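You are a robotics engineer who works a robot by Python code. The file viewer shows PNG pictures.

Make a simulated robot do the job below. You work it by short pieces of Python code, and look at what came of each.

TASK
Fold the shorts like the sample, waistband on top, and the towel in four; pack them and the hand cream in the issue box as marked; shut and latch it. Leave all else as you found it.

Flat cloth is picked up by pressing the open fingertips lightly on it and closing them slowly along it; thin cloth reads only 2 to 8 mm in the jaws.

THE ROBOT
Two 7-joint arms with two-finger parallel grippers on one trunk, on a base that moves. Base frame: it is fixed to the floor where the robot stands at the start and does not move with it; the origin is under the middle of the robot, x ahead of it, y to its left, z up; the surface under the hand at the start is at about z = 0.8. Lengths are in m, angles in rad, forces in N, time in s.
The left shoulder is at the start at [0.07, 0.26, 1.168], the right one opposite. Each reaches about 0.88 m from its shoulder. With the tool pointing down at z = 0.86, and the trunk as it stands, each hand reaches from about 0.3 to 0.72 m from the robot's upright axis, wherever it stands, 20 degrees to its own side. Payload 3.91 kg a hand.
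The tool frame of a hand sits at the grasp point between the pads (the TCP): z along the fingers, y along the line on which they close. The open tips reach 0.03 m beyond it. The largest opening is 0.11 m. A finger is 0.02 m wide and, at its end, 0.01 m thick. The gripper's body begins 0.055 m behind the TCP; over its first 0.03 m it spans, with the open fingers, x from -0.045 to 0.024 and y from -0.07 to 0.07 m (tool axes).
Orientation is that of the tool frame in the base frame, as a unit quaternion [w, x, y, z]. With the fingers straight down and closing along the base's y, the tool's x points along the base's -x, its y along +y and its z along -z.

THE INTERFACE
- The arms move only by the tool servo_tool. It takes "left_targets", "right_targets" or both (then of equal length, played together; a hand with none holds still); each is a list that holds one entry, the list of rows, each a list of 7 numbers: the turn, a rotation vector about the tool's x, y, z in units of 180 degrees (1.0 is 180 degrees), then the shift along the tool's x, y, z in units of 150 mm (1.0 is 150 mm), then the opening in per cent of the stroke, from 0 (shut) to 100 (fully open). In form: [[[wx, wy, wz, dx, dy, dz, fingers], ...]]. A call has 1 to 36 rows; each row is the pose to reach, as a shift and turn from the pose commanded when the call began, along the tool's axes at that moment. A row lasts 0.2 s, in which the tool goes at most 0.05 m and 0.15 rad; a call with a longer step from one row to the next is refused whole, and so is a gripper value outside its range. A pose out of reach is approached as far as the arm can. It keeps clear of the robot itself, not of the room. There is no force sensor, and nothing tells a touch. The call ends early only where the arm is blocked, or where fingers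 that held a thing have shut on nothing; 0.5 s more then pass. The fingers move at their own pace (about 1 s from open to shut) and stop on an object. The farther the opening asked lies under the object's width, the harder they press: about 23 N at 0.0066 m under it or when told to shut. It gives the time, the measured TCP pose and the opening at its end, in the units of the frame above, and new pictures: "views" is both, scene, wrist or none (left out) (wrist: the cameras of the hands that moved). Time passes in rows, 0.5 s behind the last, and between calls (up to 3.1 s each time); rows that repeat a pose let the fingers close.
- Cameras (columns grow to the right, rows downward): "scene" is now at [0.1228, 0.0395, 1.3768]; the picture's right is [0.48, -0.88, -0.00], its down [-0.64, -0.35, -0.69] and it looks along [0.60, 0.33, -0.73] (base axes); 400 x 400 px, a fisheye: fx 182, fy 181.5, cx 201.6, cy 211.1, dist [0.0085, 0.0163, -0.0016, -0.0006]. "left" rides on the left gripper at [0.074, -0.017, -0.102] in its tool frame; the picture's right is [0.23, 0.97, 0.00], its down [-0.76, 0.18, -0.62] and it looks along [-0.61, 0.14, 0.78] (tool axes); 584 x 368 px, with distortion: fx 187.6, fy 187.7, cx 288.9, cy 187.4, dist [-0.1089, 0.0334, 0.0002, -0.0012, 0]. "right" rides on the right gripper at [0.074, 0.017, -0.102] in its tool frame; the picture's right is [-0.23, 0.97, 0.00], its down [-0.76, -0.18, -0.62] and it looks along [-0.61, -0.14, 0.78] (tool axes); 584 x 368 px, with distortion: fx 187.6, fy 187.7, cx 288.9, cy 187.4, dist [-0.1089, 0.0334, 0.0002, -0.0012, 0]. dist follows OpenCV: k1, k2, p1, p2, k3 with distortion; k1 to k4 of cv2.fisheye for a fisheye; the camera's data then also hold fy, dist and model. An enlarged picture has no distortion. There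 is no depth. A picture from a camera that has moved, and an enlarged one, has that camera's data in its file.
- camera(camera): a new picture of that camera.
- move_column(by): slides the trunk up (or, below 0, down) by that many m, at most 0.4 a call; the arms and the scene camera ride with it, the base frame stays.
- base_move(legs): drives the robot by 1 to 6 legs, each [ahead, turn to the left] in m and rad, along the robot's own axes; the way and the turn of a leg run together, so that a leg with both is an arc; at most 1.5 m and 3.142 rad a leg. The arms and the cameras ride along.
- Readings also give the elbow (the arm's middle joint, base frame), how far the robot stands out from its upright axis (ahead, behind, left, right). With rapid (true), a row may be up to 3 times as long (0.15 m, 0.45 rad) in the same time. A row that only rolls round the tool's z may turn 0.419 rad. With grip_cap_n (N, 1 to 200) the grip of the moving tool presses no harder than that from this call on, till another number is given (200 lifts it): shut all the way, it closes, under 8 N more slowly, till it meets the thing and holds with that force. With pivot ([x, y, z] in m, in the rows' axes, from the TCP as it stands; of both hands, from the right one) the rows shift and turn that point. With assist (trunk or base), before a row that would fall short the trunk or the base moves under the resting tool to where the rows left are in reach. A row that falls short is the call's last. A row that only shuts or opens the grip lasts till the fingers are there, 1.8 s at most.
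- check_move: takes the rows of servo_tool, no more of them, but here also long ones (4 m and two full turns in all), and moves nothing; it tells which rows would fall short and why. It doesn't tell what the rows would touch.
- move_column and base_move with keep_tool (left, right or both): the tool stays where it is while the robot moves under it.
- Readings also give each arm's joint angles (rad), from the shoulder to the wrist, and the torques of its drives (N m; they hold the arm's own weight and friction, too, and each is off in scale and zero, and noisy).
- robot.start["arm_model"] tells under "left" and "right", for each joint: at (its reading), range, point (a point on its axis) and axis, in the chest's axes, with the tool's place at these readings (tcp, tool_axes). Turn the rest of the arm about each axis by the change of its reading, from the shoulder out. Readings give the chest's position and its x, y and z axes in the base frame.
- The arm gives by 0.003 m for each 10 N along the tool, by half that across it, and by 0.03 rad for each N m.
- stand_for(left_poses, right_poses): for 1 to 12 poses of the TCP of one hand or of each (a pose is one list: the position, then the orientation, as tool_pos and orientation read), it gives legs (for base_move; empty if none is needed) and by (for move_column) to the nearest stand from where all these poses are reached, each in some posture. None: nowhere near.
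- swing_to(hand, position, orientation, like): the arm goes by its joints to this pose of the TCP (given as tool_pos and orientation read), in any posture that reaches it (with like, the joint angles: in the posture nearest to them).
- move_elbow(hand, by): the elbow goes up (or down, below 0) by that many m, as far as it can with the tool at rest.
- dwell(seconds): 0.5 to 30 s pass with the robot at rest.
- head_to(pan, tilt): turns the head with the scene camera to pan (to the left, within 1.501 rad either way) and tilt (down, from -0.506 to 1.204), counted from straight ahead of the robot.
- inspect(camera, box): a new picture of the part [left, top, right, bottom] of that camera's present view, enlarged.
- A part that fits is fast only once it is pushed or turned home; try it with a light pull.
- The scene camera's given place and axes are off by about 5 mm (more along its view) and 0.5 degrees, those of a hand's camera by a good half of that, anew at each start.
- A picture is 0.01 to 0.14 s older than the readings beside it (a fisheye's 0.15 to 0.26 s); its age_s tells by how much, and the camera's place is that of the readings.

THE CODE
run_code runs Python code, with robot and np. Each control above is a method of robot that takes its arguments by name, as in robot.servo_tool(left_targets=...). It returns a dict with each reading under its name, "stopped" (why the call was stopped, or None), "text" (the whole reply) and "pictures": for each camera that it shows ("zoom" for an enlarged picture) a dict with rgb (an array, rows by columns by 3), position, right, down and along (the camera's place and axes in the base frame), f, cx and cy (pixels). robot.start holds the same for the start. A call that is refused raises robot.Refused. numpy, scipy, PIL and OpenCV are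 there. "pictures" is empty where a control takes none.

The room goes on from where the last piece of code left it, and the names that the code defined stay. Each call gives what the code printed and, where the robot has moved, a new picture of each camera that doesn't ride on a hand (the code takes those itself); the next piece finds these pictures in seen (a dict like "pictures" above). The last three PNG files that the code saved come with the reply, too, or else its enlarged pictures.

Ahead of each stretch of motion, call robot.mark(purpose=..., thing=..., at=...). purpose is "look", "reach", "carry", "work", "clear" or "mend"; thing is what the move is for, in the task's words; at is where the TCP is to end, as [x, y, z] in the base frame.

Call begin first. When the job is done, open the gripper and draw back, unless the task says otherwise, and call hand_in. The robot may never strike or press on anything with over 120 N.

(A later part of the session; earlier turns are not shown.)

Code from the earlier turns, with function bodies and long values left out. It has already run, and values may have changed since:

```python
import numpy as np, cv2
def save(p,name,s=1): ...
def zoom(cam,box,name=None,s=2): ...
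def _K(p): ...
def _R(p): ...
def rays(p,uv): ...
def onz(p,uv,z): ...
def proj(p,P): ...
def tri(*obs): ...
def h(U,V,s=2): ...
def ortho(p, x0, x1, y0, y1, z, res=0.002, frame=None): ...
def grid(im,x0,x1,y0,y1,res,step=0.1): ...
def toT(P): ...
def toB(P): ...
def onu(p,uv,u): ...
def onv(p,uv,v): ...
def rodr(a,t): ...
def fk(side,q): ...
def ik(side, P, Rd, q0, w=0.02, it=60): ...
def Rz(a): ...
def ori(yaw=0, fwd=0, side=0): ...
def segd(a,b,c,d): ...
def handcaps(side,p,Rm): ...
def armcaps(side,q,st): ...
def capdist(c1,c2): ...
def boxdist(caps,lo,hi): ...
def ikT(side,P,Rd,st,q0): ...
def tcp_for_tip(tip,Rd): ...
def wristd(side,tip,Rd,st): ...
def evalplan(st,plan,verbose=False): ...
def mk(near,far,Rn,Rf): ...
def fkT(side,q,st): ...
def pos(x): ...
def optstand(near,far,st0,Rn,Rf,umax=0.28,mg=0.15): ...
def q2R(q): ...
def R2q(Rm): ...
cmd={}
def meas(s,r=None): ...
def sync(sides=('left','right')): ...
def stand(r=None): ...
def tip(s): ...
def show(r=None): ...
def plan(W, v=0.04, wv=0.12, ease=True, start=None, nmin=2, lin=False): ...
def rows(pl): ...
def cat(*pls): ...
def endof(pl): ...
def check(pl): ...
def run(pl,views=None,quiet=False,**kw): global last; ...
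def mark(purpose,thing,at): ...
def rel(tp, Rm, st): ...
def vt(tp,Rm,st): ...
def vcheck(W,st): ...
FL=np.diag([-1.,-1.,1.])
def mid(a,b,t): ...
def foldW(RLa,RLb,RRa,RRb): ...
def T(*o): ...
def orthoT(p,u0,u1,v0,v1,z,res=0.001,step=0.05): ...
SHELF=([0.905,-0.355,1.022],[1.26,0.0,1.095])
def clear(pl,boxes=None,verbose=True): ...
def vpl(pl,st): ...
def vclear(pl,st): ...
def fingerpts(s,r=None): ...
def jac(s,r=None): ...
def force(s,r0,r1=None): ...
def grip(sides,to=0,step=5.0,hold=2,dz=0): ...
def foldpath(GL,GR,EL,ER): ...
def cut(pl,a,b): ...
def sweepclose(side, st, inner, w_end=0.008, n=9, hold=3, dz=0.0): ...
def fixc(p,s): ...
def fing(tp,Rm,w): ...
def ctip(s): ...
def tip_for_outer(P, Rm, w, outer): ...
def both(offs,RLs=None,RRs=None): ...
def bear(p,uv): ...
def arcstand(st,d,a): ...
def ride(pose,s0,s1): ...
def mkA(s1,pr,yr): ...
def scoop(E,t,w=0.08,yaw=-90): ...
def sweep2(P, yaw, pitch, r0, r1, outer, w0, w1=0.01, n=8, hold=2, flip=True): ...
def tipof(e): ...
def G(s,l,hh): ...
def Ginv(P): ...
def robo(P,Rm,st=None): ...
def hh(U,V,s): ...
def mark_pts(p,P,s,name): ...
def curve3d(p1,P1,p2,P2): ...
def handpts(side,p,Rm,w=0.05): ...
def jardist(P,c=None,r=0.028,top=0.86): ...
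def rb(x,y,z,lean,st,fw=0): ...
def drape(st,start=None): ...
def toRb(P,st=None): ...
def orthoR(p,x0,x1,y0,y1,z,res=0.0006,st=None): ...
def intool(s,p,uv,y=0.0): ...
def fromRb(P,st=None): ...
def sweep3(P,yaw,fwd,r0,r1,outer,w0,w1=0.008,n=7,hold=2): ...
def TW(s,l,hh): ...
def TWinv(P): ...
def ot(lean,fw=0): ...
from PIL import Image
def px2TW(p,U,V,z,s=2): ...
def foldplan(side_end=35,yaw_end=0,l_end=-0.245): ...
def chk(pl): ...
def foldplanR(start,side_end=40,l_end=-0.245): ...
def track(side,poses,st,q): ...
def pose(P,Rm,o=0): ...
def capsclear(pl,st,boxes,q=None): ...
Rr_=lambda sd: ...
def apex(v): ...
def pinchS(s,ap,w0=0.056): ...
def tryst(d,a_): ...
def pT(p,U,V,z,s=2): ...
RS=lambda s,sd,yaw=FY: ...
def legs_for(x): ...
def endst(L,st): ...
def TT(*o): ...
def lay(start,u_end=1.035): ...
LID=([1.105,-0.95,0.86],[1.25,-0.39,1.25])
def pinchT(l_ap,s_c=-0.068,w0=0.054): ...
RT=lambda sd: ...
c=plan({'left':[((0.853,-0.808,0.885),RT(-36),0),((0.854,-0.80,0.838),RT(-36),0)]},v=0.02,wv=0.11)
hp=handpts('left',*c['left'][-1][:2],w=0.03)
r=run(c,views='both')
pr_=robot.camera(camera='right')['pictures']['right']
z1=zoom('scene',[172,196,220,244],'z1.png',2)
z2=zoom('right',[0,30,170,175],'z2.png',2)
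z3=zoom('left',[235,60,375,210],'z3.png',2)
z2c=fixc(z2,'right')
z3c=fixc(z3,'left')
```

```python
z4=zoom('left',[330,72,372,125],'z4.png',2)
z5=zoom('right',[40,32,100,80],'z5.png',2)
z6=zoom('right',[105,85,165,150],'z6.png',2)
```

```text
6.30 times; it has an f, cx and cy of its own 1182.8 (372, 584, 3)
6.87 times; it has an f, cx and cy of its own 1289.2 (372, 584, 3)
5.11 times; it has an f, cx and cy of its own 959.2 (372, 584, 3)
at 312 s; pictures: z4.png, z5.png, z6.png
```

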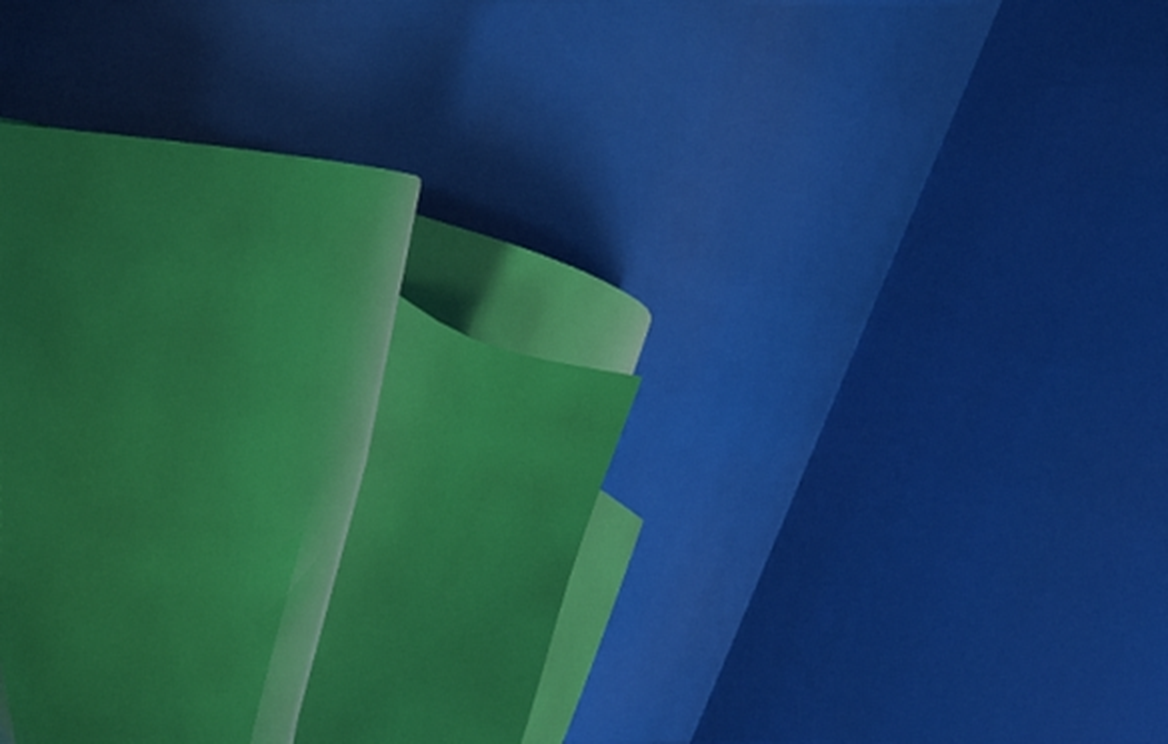

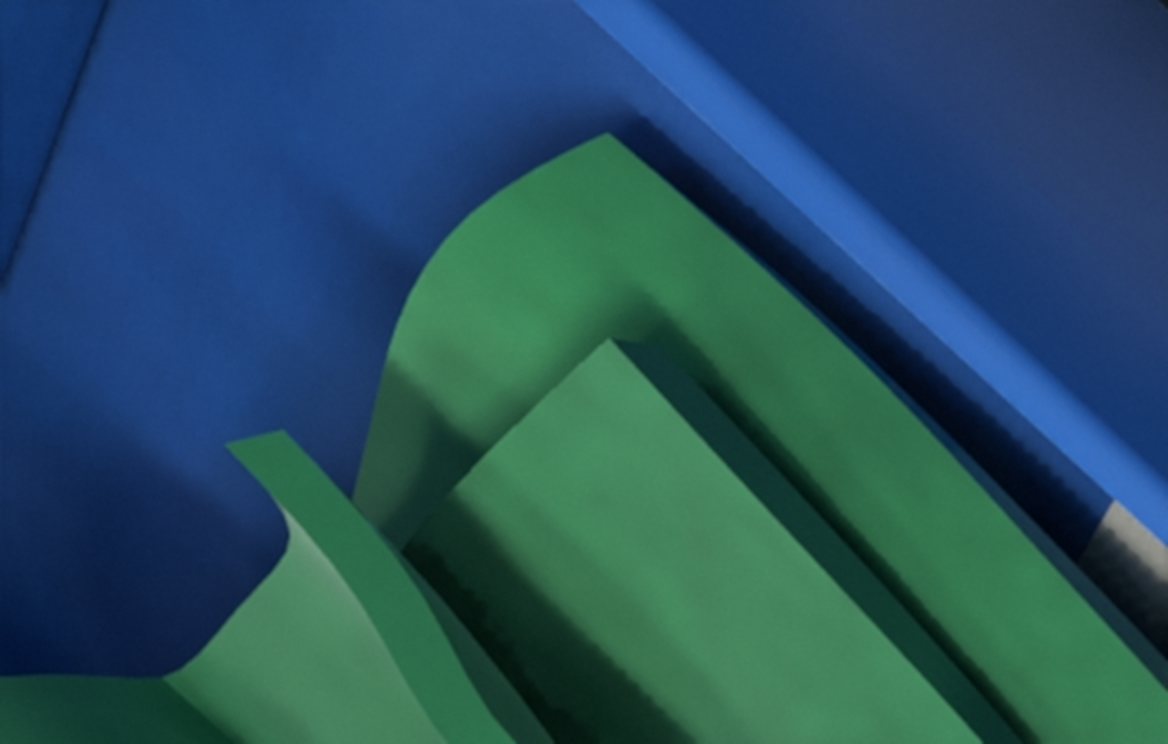

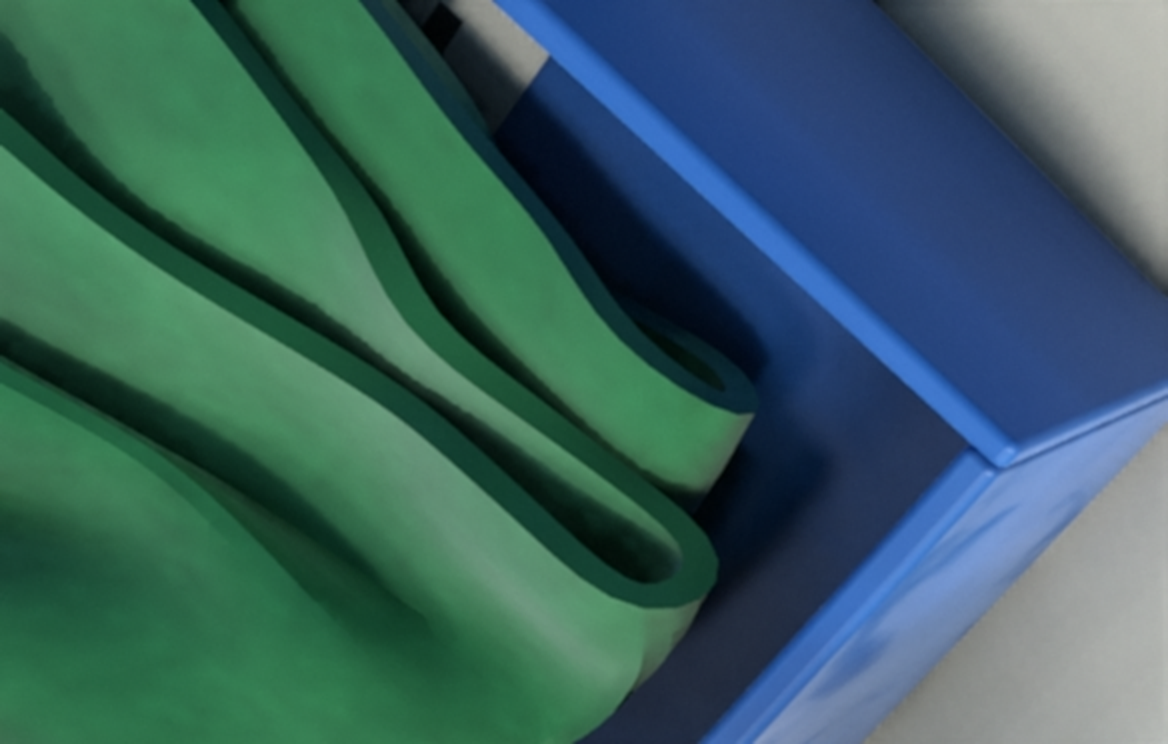

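```python
c=plan({'left':[((0.854,-0.806,0.852),RT(-43),0),((0.854,-0.828,0.849),RT(-44),0)]},v=0.012,wv=0.08)
rr=check(c)
hp=handpts('left',*c['left'][-1][:2],w=0.01); print('lowest over divider/shorts',hp[hp[:,1]>-0.752][:,2].min())
r=run(c)
z1=zoom('scene',[172,196,220,244],'z1.png',2)
z2=zoom('right',[0,30,170,175],'z2.png',2)
z3=zoom('left',[235,60,375,210],'z3.png',2)
```

```text
6 rows: every row is in reach
lowest over divider/shorts 0.8564176752505752
t 313.5 stopped None stand [ 0.3622 -0.659  -0.4217  1.1714]
  left tip [ 0.8539 -0.8286  0.8492] err [-0.1 -0.7  0.3] z [ 0.14 -0.69 -0.72] y [ 0.   -0.72  0.69] w 0.0086 el [ 0.91 -0.42  1.14]
    q [ 1.52  0.58 -1.94  2.08 -0.46 -0.53  0.07] tq [20.61, 1.13, 7.4, 1.52, 1.67, -0.15, 0.0]
  right tip [ 0.645  -1.0805  0.9798] err [-0.5 -0.1  0.1] z [ 0.08 -0.03 -1.  ] y [-0.41 -0.91 -0.  ] w 0.0872 el [ 0.46 -1.23  1.35]
    q [ 2.25  0.68 -2.14  2.3  -1.14  0.22 -0.03] tq [15.58, -3.09, 6.63, -2.66, 0.02, -0.26, -0.03]
8.18 times; it has an f, cx and cy of its own 1488.4 (400, 400, 3)
2.34 times; it has an f, cx and cy of its own 439.4 (372, 584, 3)
2.33 times; it has an f, cx and cy of its own 437.9 (372, 584, 3)
at 314 s; pictures: scene, z1.png, z2.png, z3.png
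```

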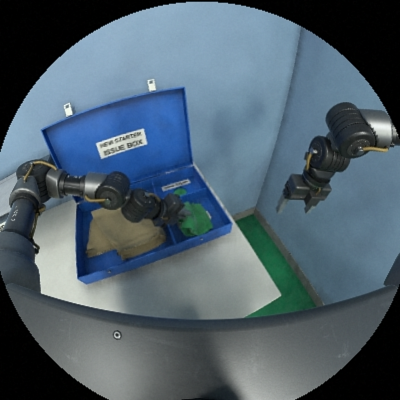

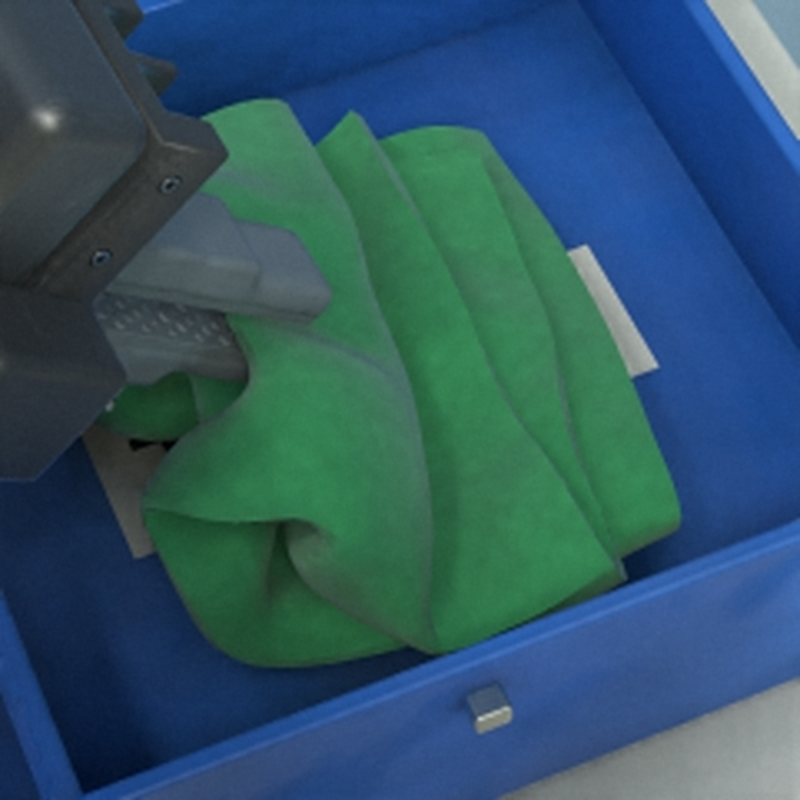

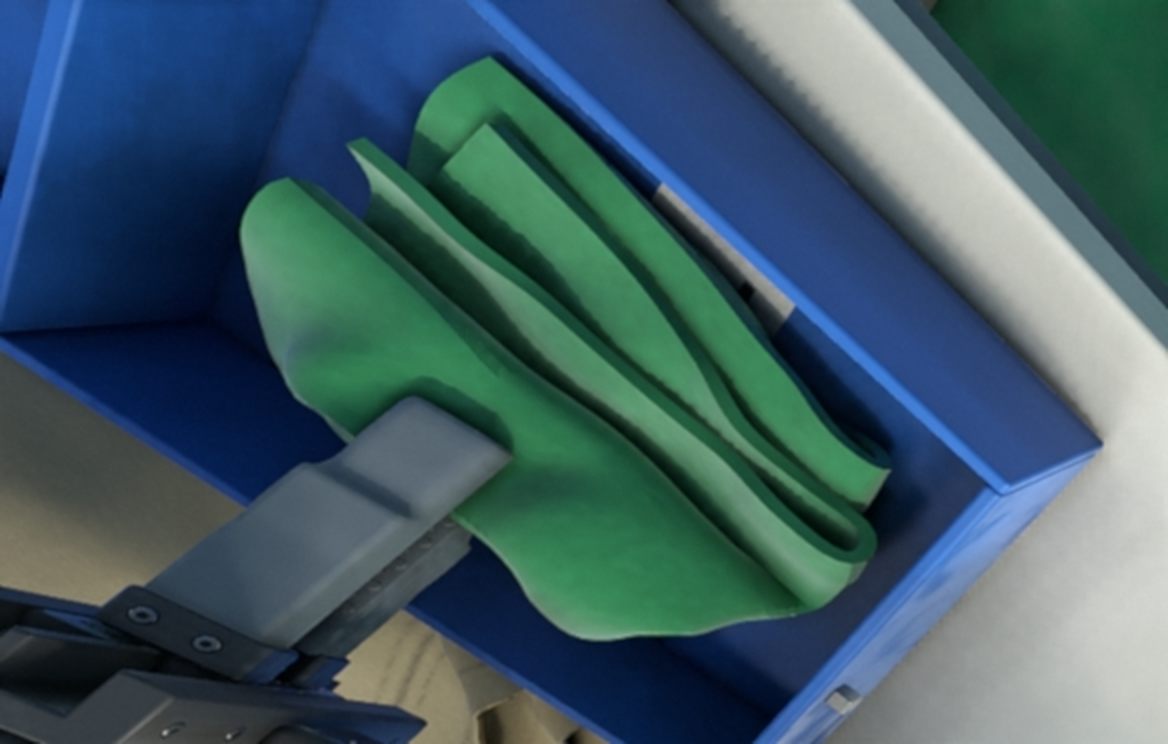

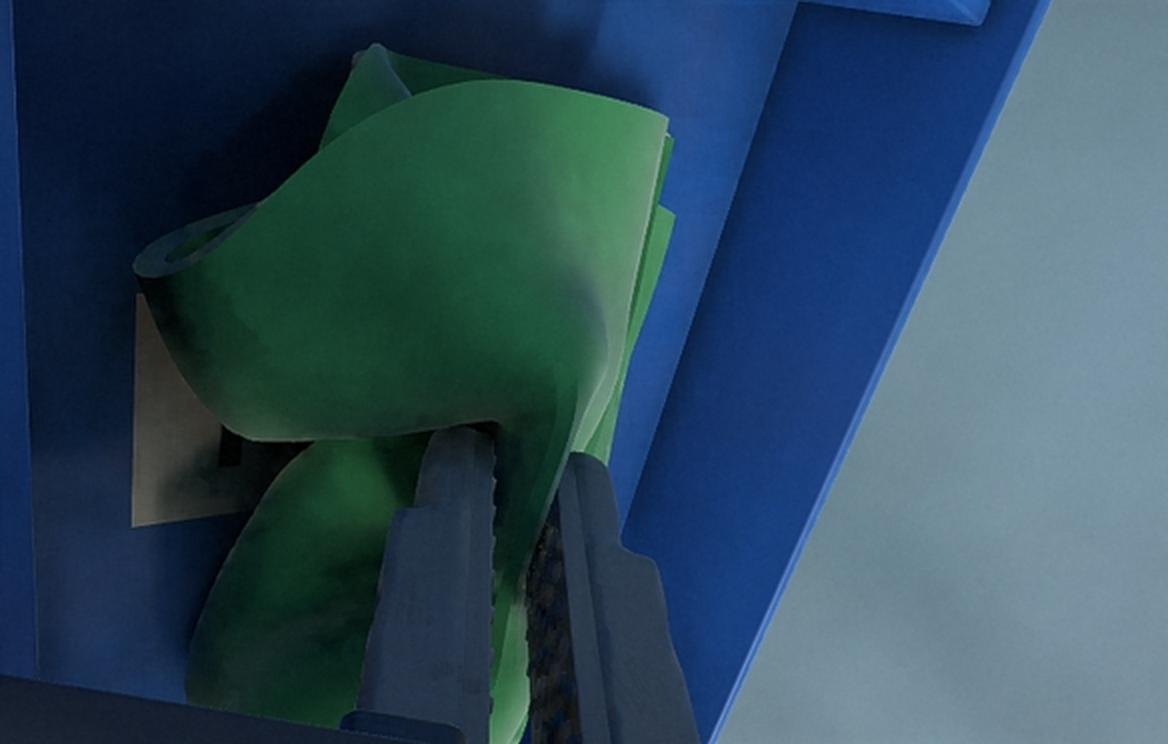

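```python
c=plan({'left':[((0.854,-0.84,0.89),RT(-42),0),((0.854,-0.868,0.932),RT(-42),0)]},v=0.02,wv=0.08)
rr=check(c)
mark('mend','towel',(0.854,-0.79,0.865))
r=run(c)
z1=zoom('scene',[176,180,232,240],'z1.png',2)
z2=zoom('right',[0,10,170,175],'z2.png',2)
z3=zoom('left',[205,45,375,210],'z3.png',2)
```

```text
7 rows: every row is in reach
t 315.3 stopped None stand [ 0.3622 -0.6591 -0.4217  1.172 ]
  left tip [ 0.8537 -0.8682  0.9322] err [-0.3 -0.3  0.2] z [ 0.14 -0.66 -0.74] y [-0.   -0.75  0.67] w 0.0086 el [ 0.91 -0.47  1.22]
    q [ 1.75  0.45 -1.9   2.07 -0.66 -0.41  0.38] tq [21.68, 0.88, 7.39, -0.64, 1.47, -0.43, 0.02]
  right tip [ 0.6451 -1.0806  0.9797] err [-0.4 -0.2  0. ] z [ 0.08 -0.03 -1.  ] y [-0.41 -0.91 -0.  ] w 0.0872 el [ 0.46 -1.23  1.35]
    q [ 2.25  0.68 -2.14  2.3  -1.14  0.22 -0.03] tq [15.38, -2.39, 6.29, -2.77, -0.06, -0.26, -0.07]
6.52 times; it has an f, cx and cy of its own 1186.6 (400, 400, 3)
2.05 times; it has an f, cx and cy of its own 384.8 (372, 584, 3)
2.11 times; it has an f, cx and cy of its own 395.0 (372, 584, 3)
at 316 s; pictures: scene, z1.png, z2.png, z3.png
```

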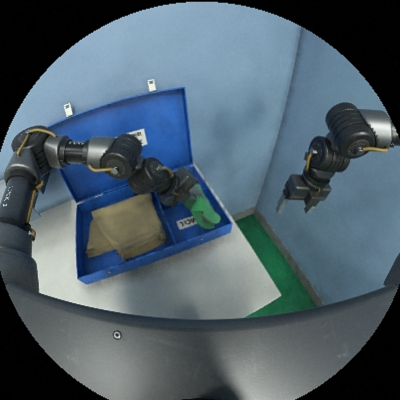

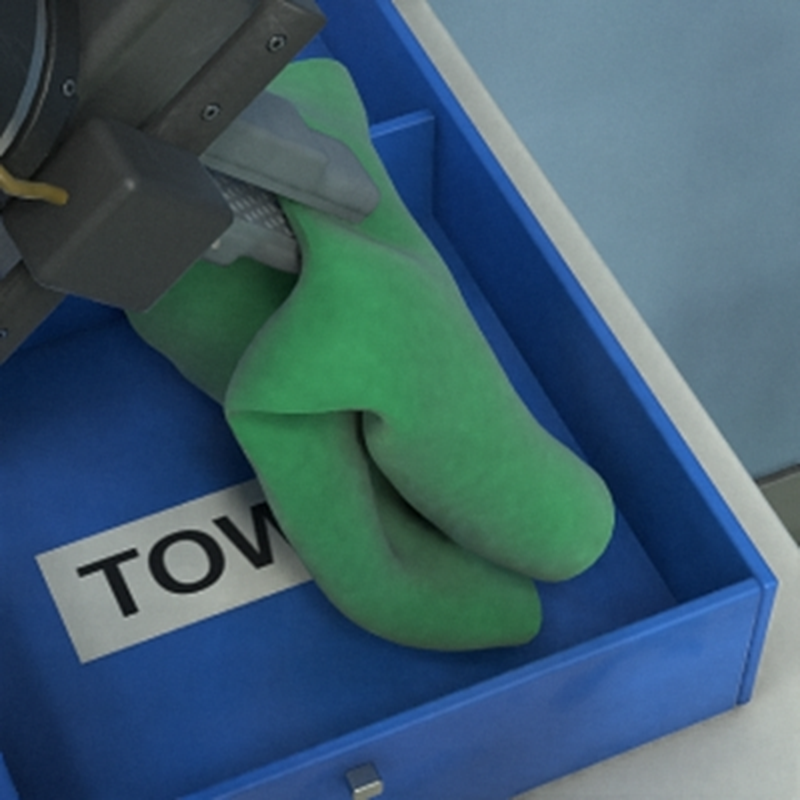

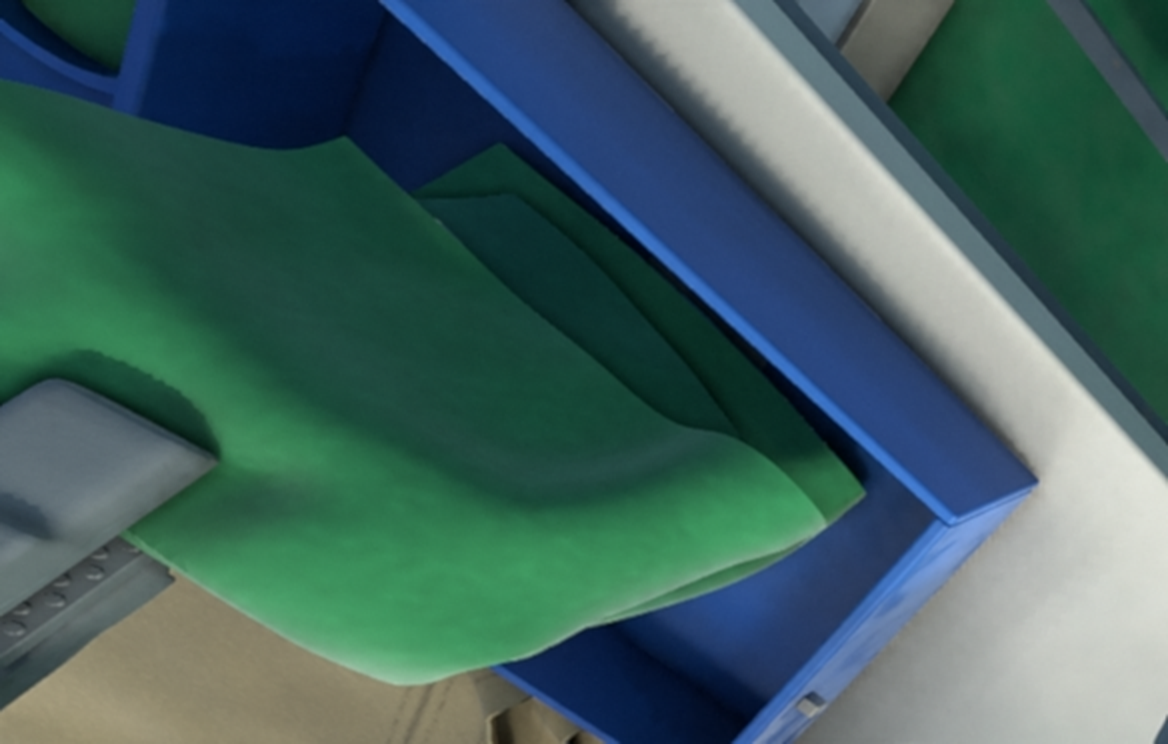

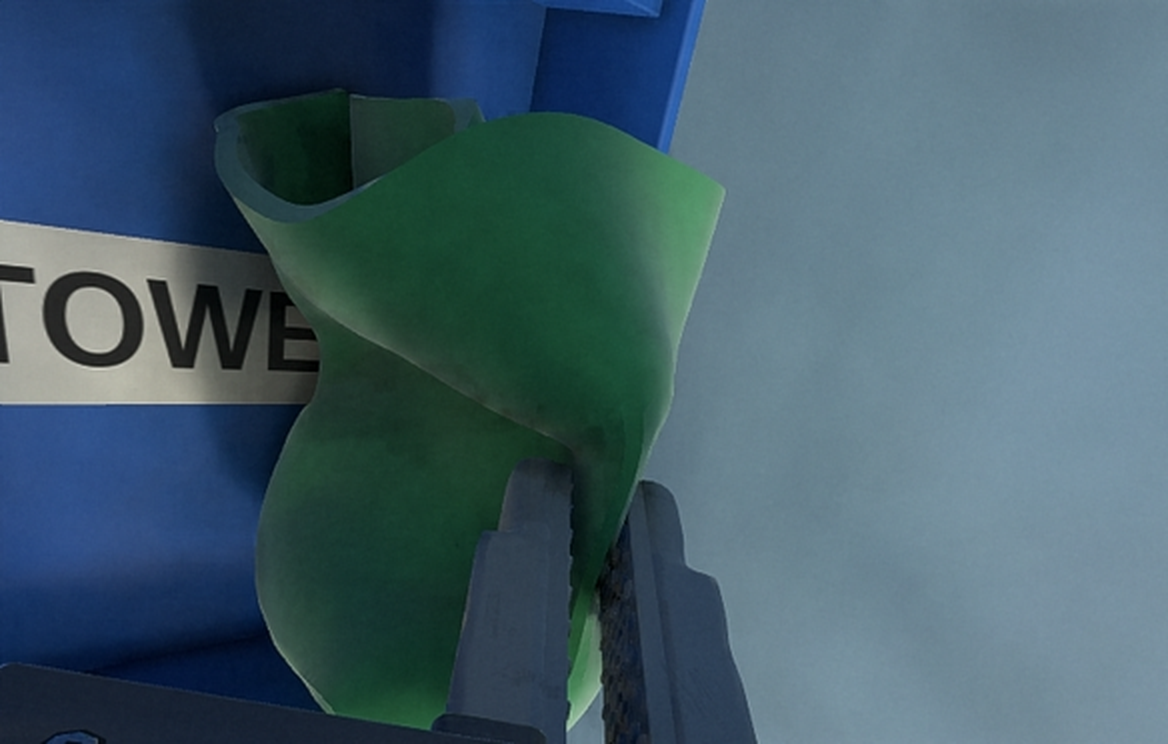

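```python
z2c=fixc(z2,'right'); z3c=fixc(z3,'left')
print('top near',TT((z1,h(598,555)),(z2c,h(826,520))))
print('bot near',TT((z1,h(540,632)),(z2c,h(865,492))))
for nm,uv in dict(topfar=(346,137),third=(522,195),second=(501,143)).items(): print(nm,[onu(z2c,h(*uv),u_).round(3) for u_ in (0.90,0.91,0.92)])
print('L',[onu(z3c,h(724,187),u_).round(3) for u_ in (0.90,0.91,0.92)])
print('topmid',[onu(z2c,h(600,355),u_).round(3) for u_ in (0.835,0.85)], 'thirdmid',[onu(z2c,h(660,335),u_).round(3) for u_ in (0.835,0.85)])
```

```text
top near (array([ 0.7764, -0.9132,  0.8614]), array([0.0038, 0.0038]))
bot near (array([ 0.7845, -0.9025,  0.8211]), array([0.0031, 0.0031]))
topfar [array([ 0.9  , -0.907,  0.86 ]), array([ 0.91 , -0.897,  0.848]), array([ 0.92 , -0.886,  0.835])]
third [array([ 0.9  , -0.894,  0.811]), array([ 0.91 , -0.882,  0.796]), array([ 0.92 , -0.871,  0.781])]
second [array([ 0.9  , -0.912,  0.824]), array([ 0.91 , -0.902,  0.809]), array([ 0.92 , -0.892,  0.795])]
L [array([ 0.9  , -0.605,  1.142]), array([ 0.91 , -0.826,  0.973]), array([ 0.92 , -1.046,  0.805])]
topmid [array([ 0.835, -0.911,  0.866]), array([ 0.85 , -0.889,  0.84 ])] thirdmid [array([ 0.835, -0.918,  0.85 ]), array([ 0.85 , -0.897,  0.822])]
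at 316 s; pictures: none, as the robot has not moved
```

```python
c=plan({'left':[((0.854,-0.865,0.917),RT(-43),0),((0.854,-0.849,0.90),RT(-43),0),((0.854,-0.826,0.874),RT(-41),0),((0.854,-0.810,0.842),RT(-37),0)]},v=0.016,wv=0.08)
rr=check(c)
r=run(c)
z1=zoom('scene',[172,196,220,244],'z1.png',2)
z2=zoom('right',[0,30,170,175],'z2.png',2)
z3=zoom('left',[235,60,375,210],'z3.png',2)
```

```text
9 rows: every row is in reach
t 318.1 stopped None stand [ 0.3621 -0.6591 -0.4217  1.1727]
  left tip [ 0.8535 -0.8105  0.8427] err [-0.5 -0.3  0.6] z [ 0.14 -0.6  -0.79] y [-0.   -0.8   0.61] w 0.0086 el [ 0.91 -0.43  1.17]
    q [ 1.59  0.54 -1.99  2.09 -0.57 -0.5   0.18] tq [20.76, 0.44, 6.27, 0.86, 1.15, -0.15, -0.06]
  right tip [ 0.6451 -1.0806  0.9799] err [-0.4 -0.2  0.2] z [ 0.08 -0.03 -1.  ] y [-0.41 -0.91 -0.  ] w 0.0872 el [ 0.46 -1.23  1.36]
    q [ 2.25  0.68 -2.14  2.3  -1.14  0.22 -0.03] tq [15.03, -3.5, 6.4, -2.54, 0.11, -0.33, -0.02]
8.18 times; it has an f, cx and cy of its own 1488.4 (400, 400, 3)
2.34 times; it has an f, cx and cy of its own 439.4 (372, 584, 3)
2.33 times; it has an f, cx and cy of its own 437.9 (372, 584, 3)
at 318 s; pictures: scene, z1.png, z2.png, z3.png
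```

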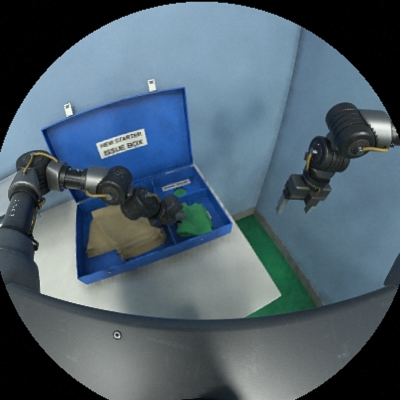

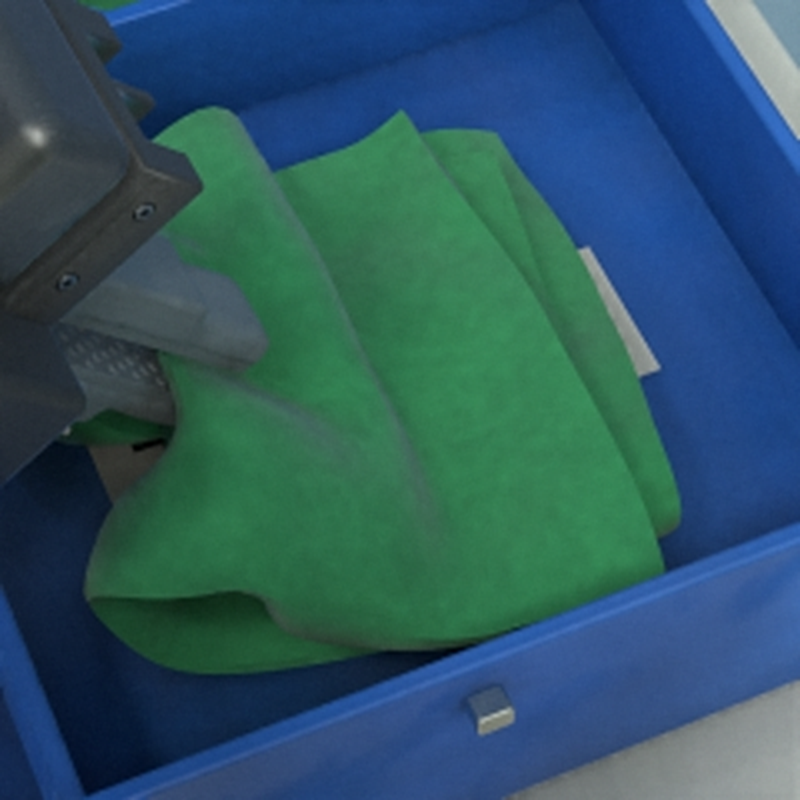

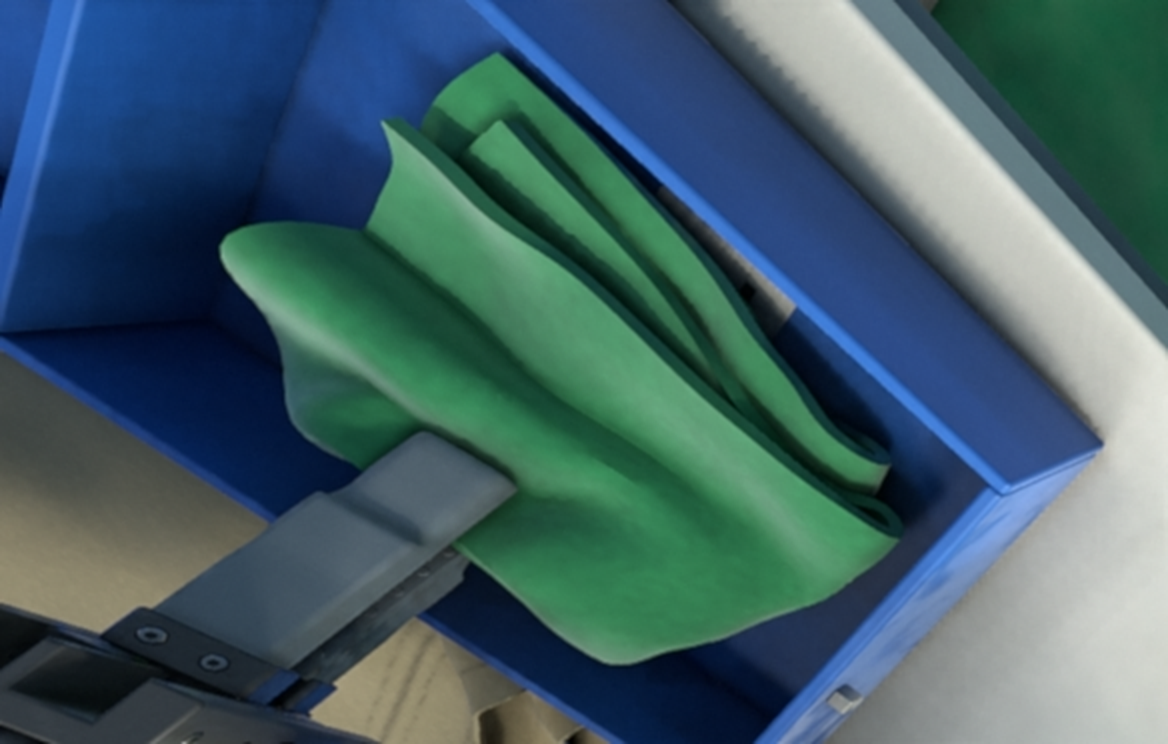

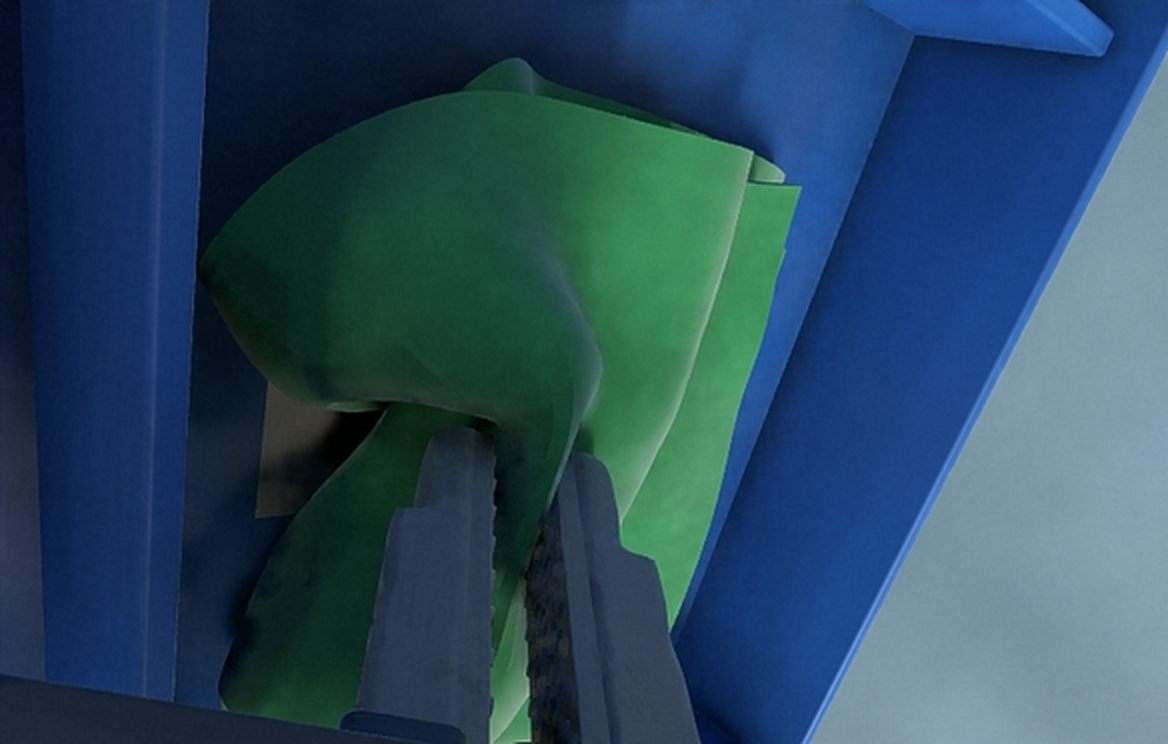

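```python
c0=plan({'left':[((0.854,-0.795,0.845),RT(-30),0)]},v=0.012,wv=0.06)
e=c0['left'][-1]; c1={'left':[(e[0],e[1],25.)]}
ax=-e[1][:,2]
c2=plan({'left':[(tipof(e)+0.045*ax+[0,0.003,0],None,25),(tipof(e)+0.11*ax+[-0.01,0.01,0],RT(-20),30)]},v=0.025,start=endof(c1))
check(cat(c0,c1,c2))
run(c0,quiet=True)
mark('clear','towel',c2['left'][-1][0])
r=run(cat(c1,c2))
z1=zoom('scene',[168,196,220,248],'z1.png',2)
z2=zoom('right',[0,30,170,175],'z2.png',2)
z3=zoom('left',[195,35,385,210],'z3.png',2)
```

```text
13 rows: every row is in reach
t 322.0 stopped None stand [ 0.3623 -0.6589 -0.4217  1.1711]
  left tip [ 0.8277 -0.7302  0.9395] err [-1.1  0.3  0.1] z [ 0.14 -0.34 -0.93] y [-0.   -0.94  0.34] w 0.0335 el [ 0.89 -0.44  1.3 ]
    q [ 2.    0.5  -1.99  2.33 -0.97 -0.18  0.65] tq [18.56, 0.25, 5.43, -1.46, 0.5, -0.35, -0.04]
  right tip [ 0.6452 -1.0804  0.9798] err [-0.4 -0.1  0.1] z [ 0.08 -0.03 -1.  ] y [-0.41 -0.91 -0.  ] w 0.0872 el [ 0.46 -1.23  1.35]
    q [ 2.25  0.68 -2.14  2.3  -1.14  0.22 -0.03] tq [15.9, -2.9, 6.52, -2.58, -0.02, -0.31, 0.0]
7.50 times; it has an f, cx and cy of its own 1365.9 (400, 400, 3)
2.34 times; it has an f, cx and cy of its own 439.4 (372, 584, 3)
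1.97 times; it has an f, cx and cy of its own 369.4 (372, 584, 3)
at 322 s; pictures: scene, z1.png, z2.png, z3.png
```

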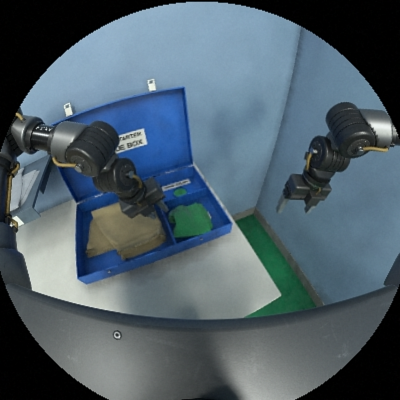

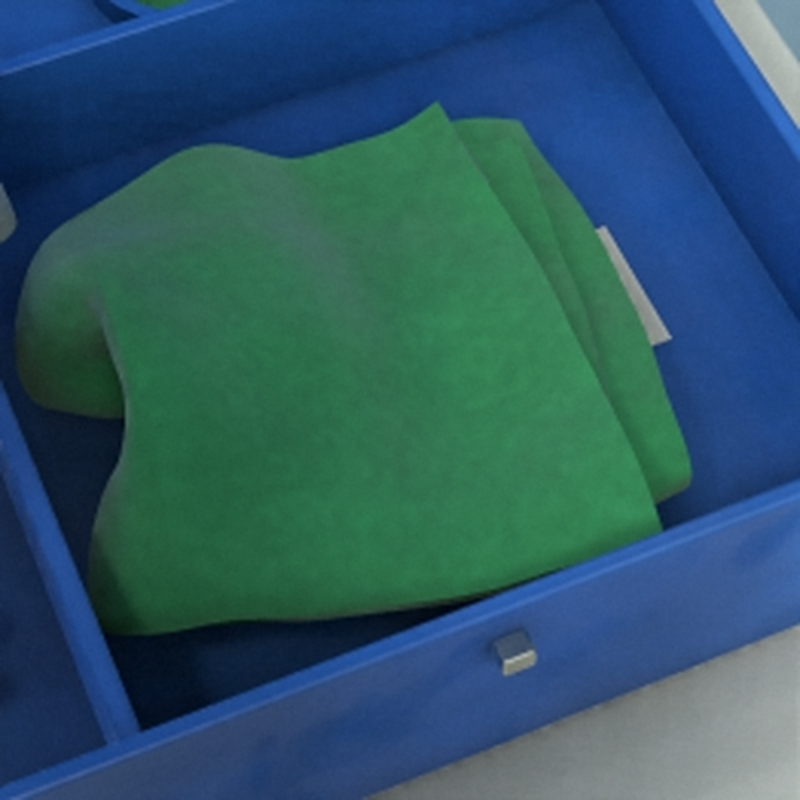

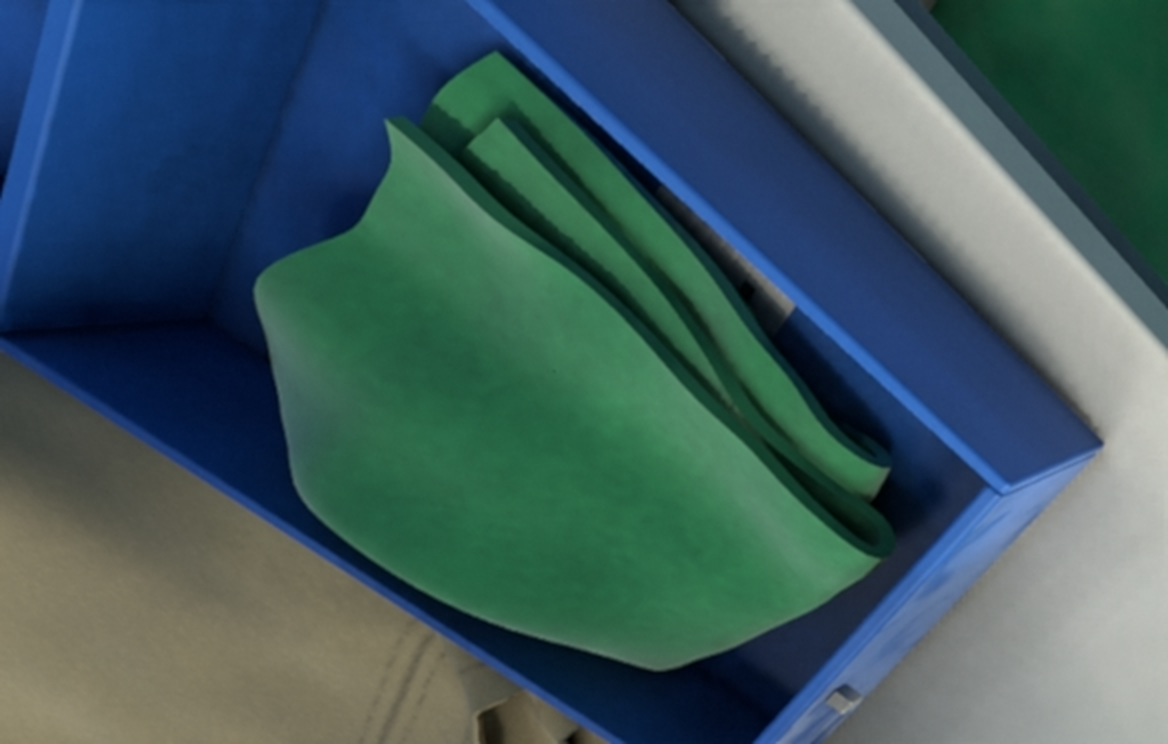

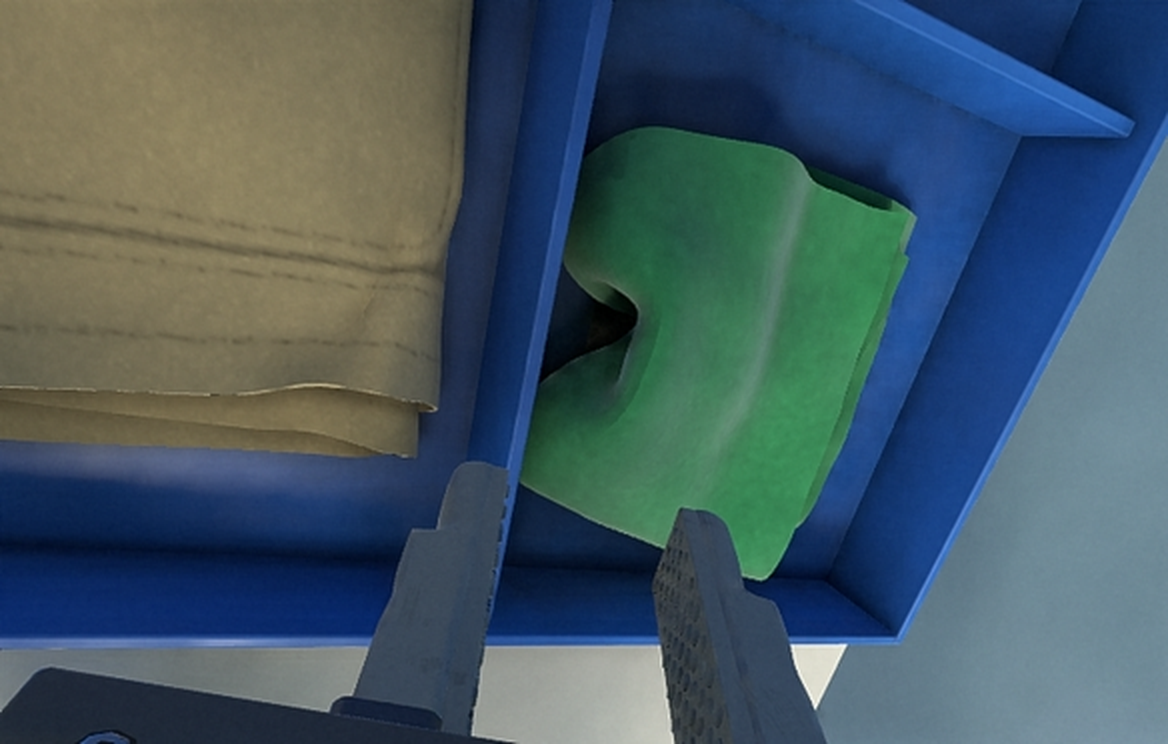

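```python
z2c=fixc(z2,'right'); z3c=fixc(z3,'left')
print('top far corner',TT((z1,h(437,101)),(z2c,h(386,121))))
print('3rd',TT((z1,h(510,138)),(z2c,h(498,117))),'2nd',TT((z1,h(520,121)),(z2c,h(498,52))))
print('kink',TT((z1,h(105,633)),(z2c,h(660,669)),(z3c,h(522,483))))
print('far hump',TT((z1,h(205,144)),(z2c,h(254,288))))
print('notch top',TT((z1,h(118,380)),(z3c,h(636,320))))
print('top near end',TT((z2c,h(885,555)),(z3c,h(768,578))))
for nm,uv,z_ in (('farlobe L',(565,250),0.82),('farlobe far',(650,127),0.83),('notch floor',(625,330),0.808),('nearlobe',(545,378),0.815),('farlobe floor',(590,295),0.81)): print(nm,pT(z3c,*uv,z_))
pl_=robot.camera(camera='left')['pictures']['left']
im=orthoT(fixc(pl_,'left'),0.74,0.97,-0.96,-0.72,0.825,res=0.0003,step=0.02); (im if hasattr(im,'save') else Image.fromarray(im)).save('o1.png')
z4=zoom('left',[270,75,340,165],'z4.png',2)
```

```text
top far corner (array([ 0.9083, -0.8824,  0.8363]), array([0.004, 0.004]))
3rd (array([ 0.898 , -0.8985,  0.825 ]), array([0.0039, 0.0039])) 2nd (array([ 0.9102, -0.9069,  0.8148]), array([0.004, 0.004]))
kink (array([ 0.7997, -0.7568,  0.8257]), array([0.0055, 0.0046, 0.002 ]))
far hump (array([ 0.909 , -0.8199,  0.849 ]), array([0.0037, 0.0037]))
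notch top (array([ 0.8595, -0.7782,  0.8422]), array([0.0007, 0.0007]))
top near end (array([ 0.7667, -0.8778,  0.8324]), array([0.0015, 0.0015]))
farlobe L [ 0.8732 -0.7601  0.82  ]
farlobe far [ 0.9093 -0.7747  0.83  ]
notch floor [ 0.8525 -0.7933  0.808 ]
nearlobe [ 0.8331 -0.7638  0.815 ]
farlobe floor [ 0.8614 -0.7761  0.81  ]
3.91 times; it has an f, cx and cy of its own 733.4 (372, 584, 3)
at 322 s; pictures: o1.png, z4.png
```

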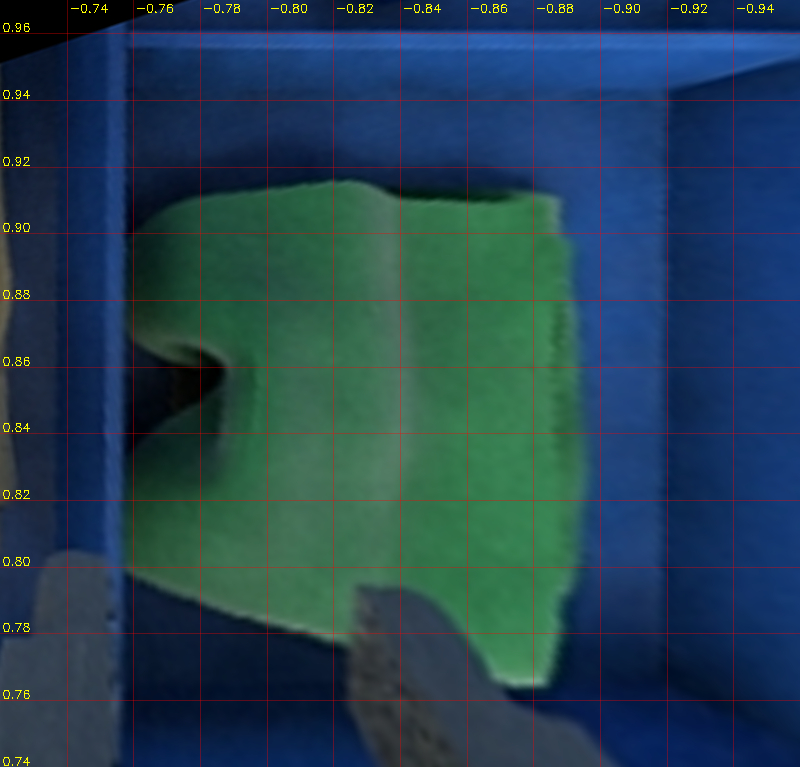

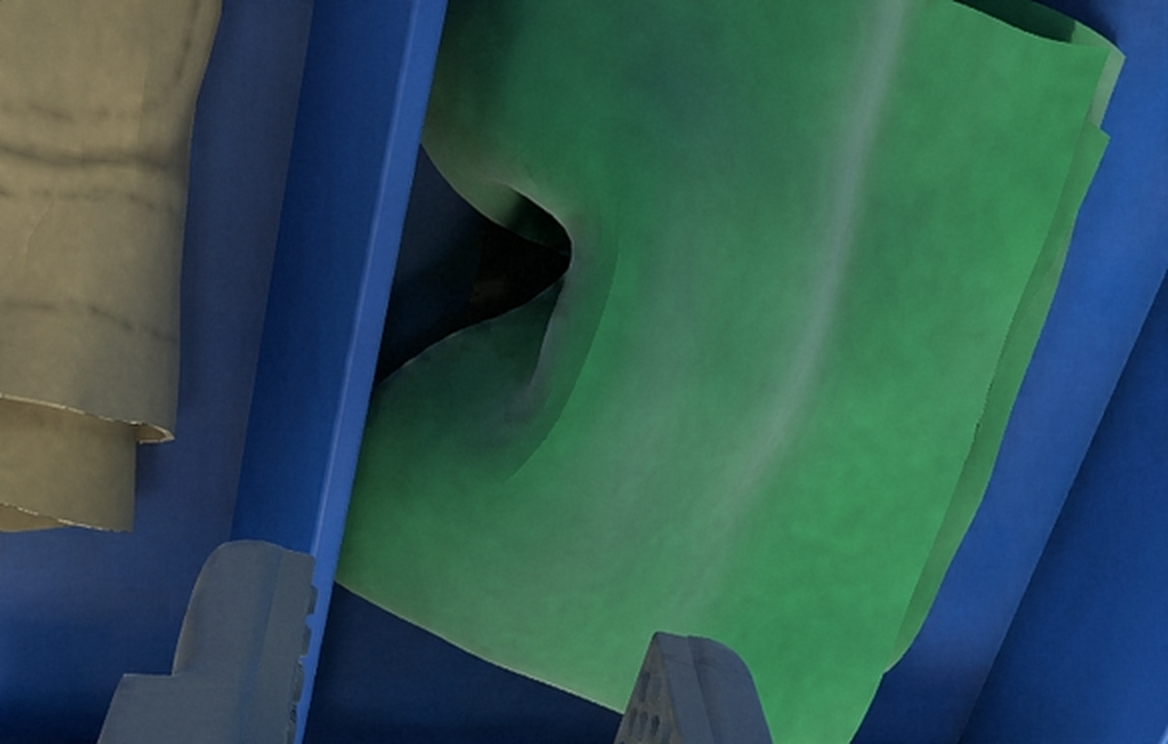

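```python
RN=ori(-90,8,0)@FL
c=plan({'left':[((0.845,-0.75,0.915),mid(cmd['left'][1],RN,0.6),8),((0.853,-0.762,0.872),RN,2)]},v=0.025,wv=0.145)
c2=plan({'left':[((0.853,-0.771,0.814),RN,2)]},v=0.02,start=endof(c))
check(cat(c,c2)); clear(cat(c,c2),[LID,SHELF])
mark('mend','towel',c2['left'][-1][0])
r=run(c,views='wrist'); save(r['pictures']['left'],'l.png',2)
z1=zoom('scene',[155,185,220,250],'z1.png',2)
plc=fixc(r['pictures']['left'],'left')
print([ (np.array(proj(plc,toB(np.array(P_))))*2).round() for P_ in ([0.853,-0.771,0.814],[0.853,-0.7502,0.85],ctip('left'))])
```

```text
19 rows: every row is in reach
ik err 0.0002 arms 0.254 at 13 boxes [0.148 0.154] at [18  4] of 19
t 325.1 stopped None stand [ 0.3621 -0.6593 -0.4217  1.1709]
  left tip [ 0.8525 -0.7627  0.8722] err [-0.5 -0.6  0.2] z [-0.   -0.14 -0.99] y [-1.  0.  0.] w 0.0019 el [ 0.89 -0.51  1.27]
    q [ 1.9   0.3  -2.11  1.95 -0.93  0.08 -1.12] tq [21.98, 1.47, 5.78, -0.9, 0.34, -0.13, -0.03]
  right tip [ 0.645  -1.0808  0.9796] err [-0.5 -0.4 -0.1] z [ 0.08 -0.03 -1.  ] y [-0.41 -0.91 -0.  ] w 0.0872 el [ 0.46 -1.23  1.35]
    q [ 2.26  0.68 -2.14  2.3  -1.14  0.22 -0.03] tq [15.42, -2.78, 6.43, -2.89, 0.01, -0.26, -0.09]
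5.93 times; it has an f, cx and cy of its own 1079.3 (400, 400, 3)
[array([[583., 257.]]), array([[576., 318.]]), array([[584., 312.]])]
at 325 s; pictures: scene, l.png, z1.png
```

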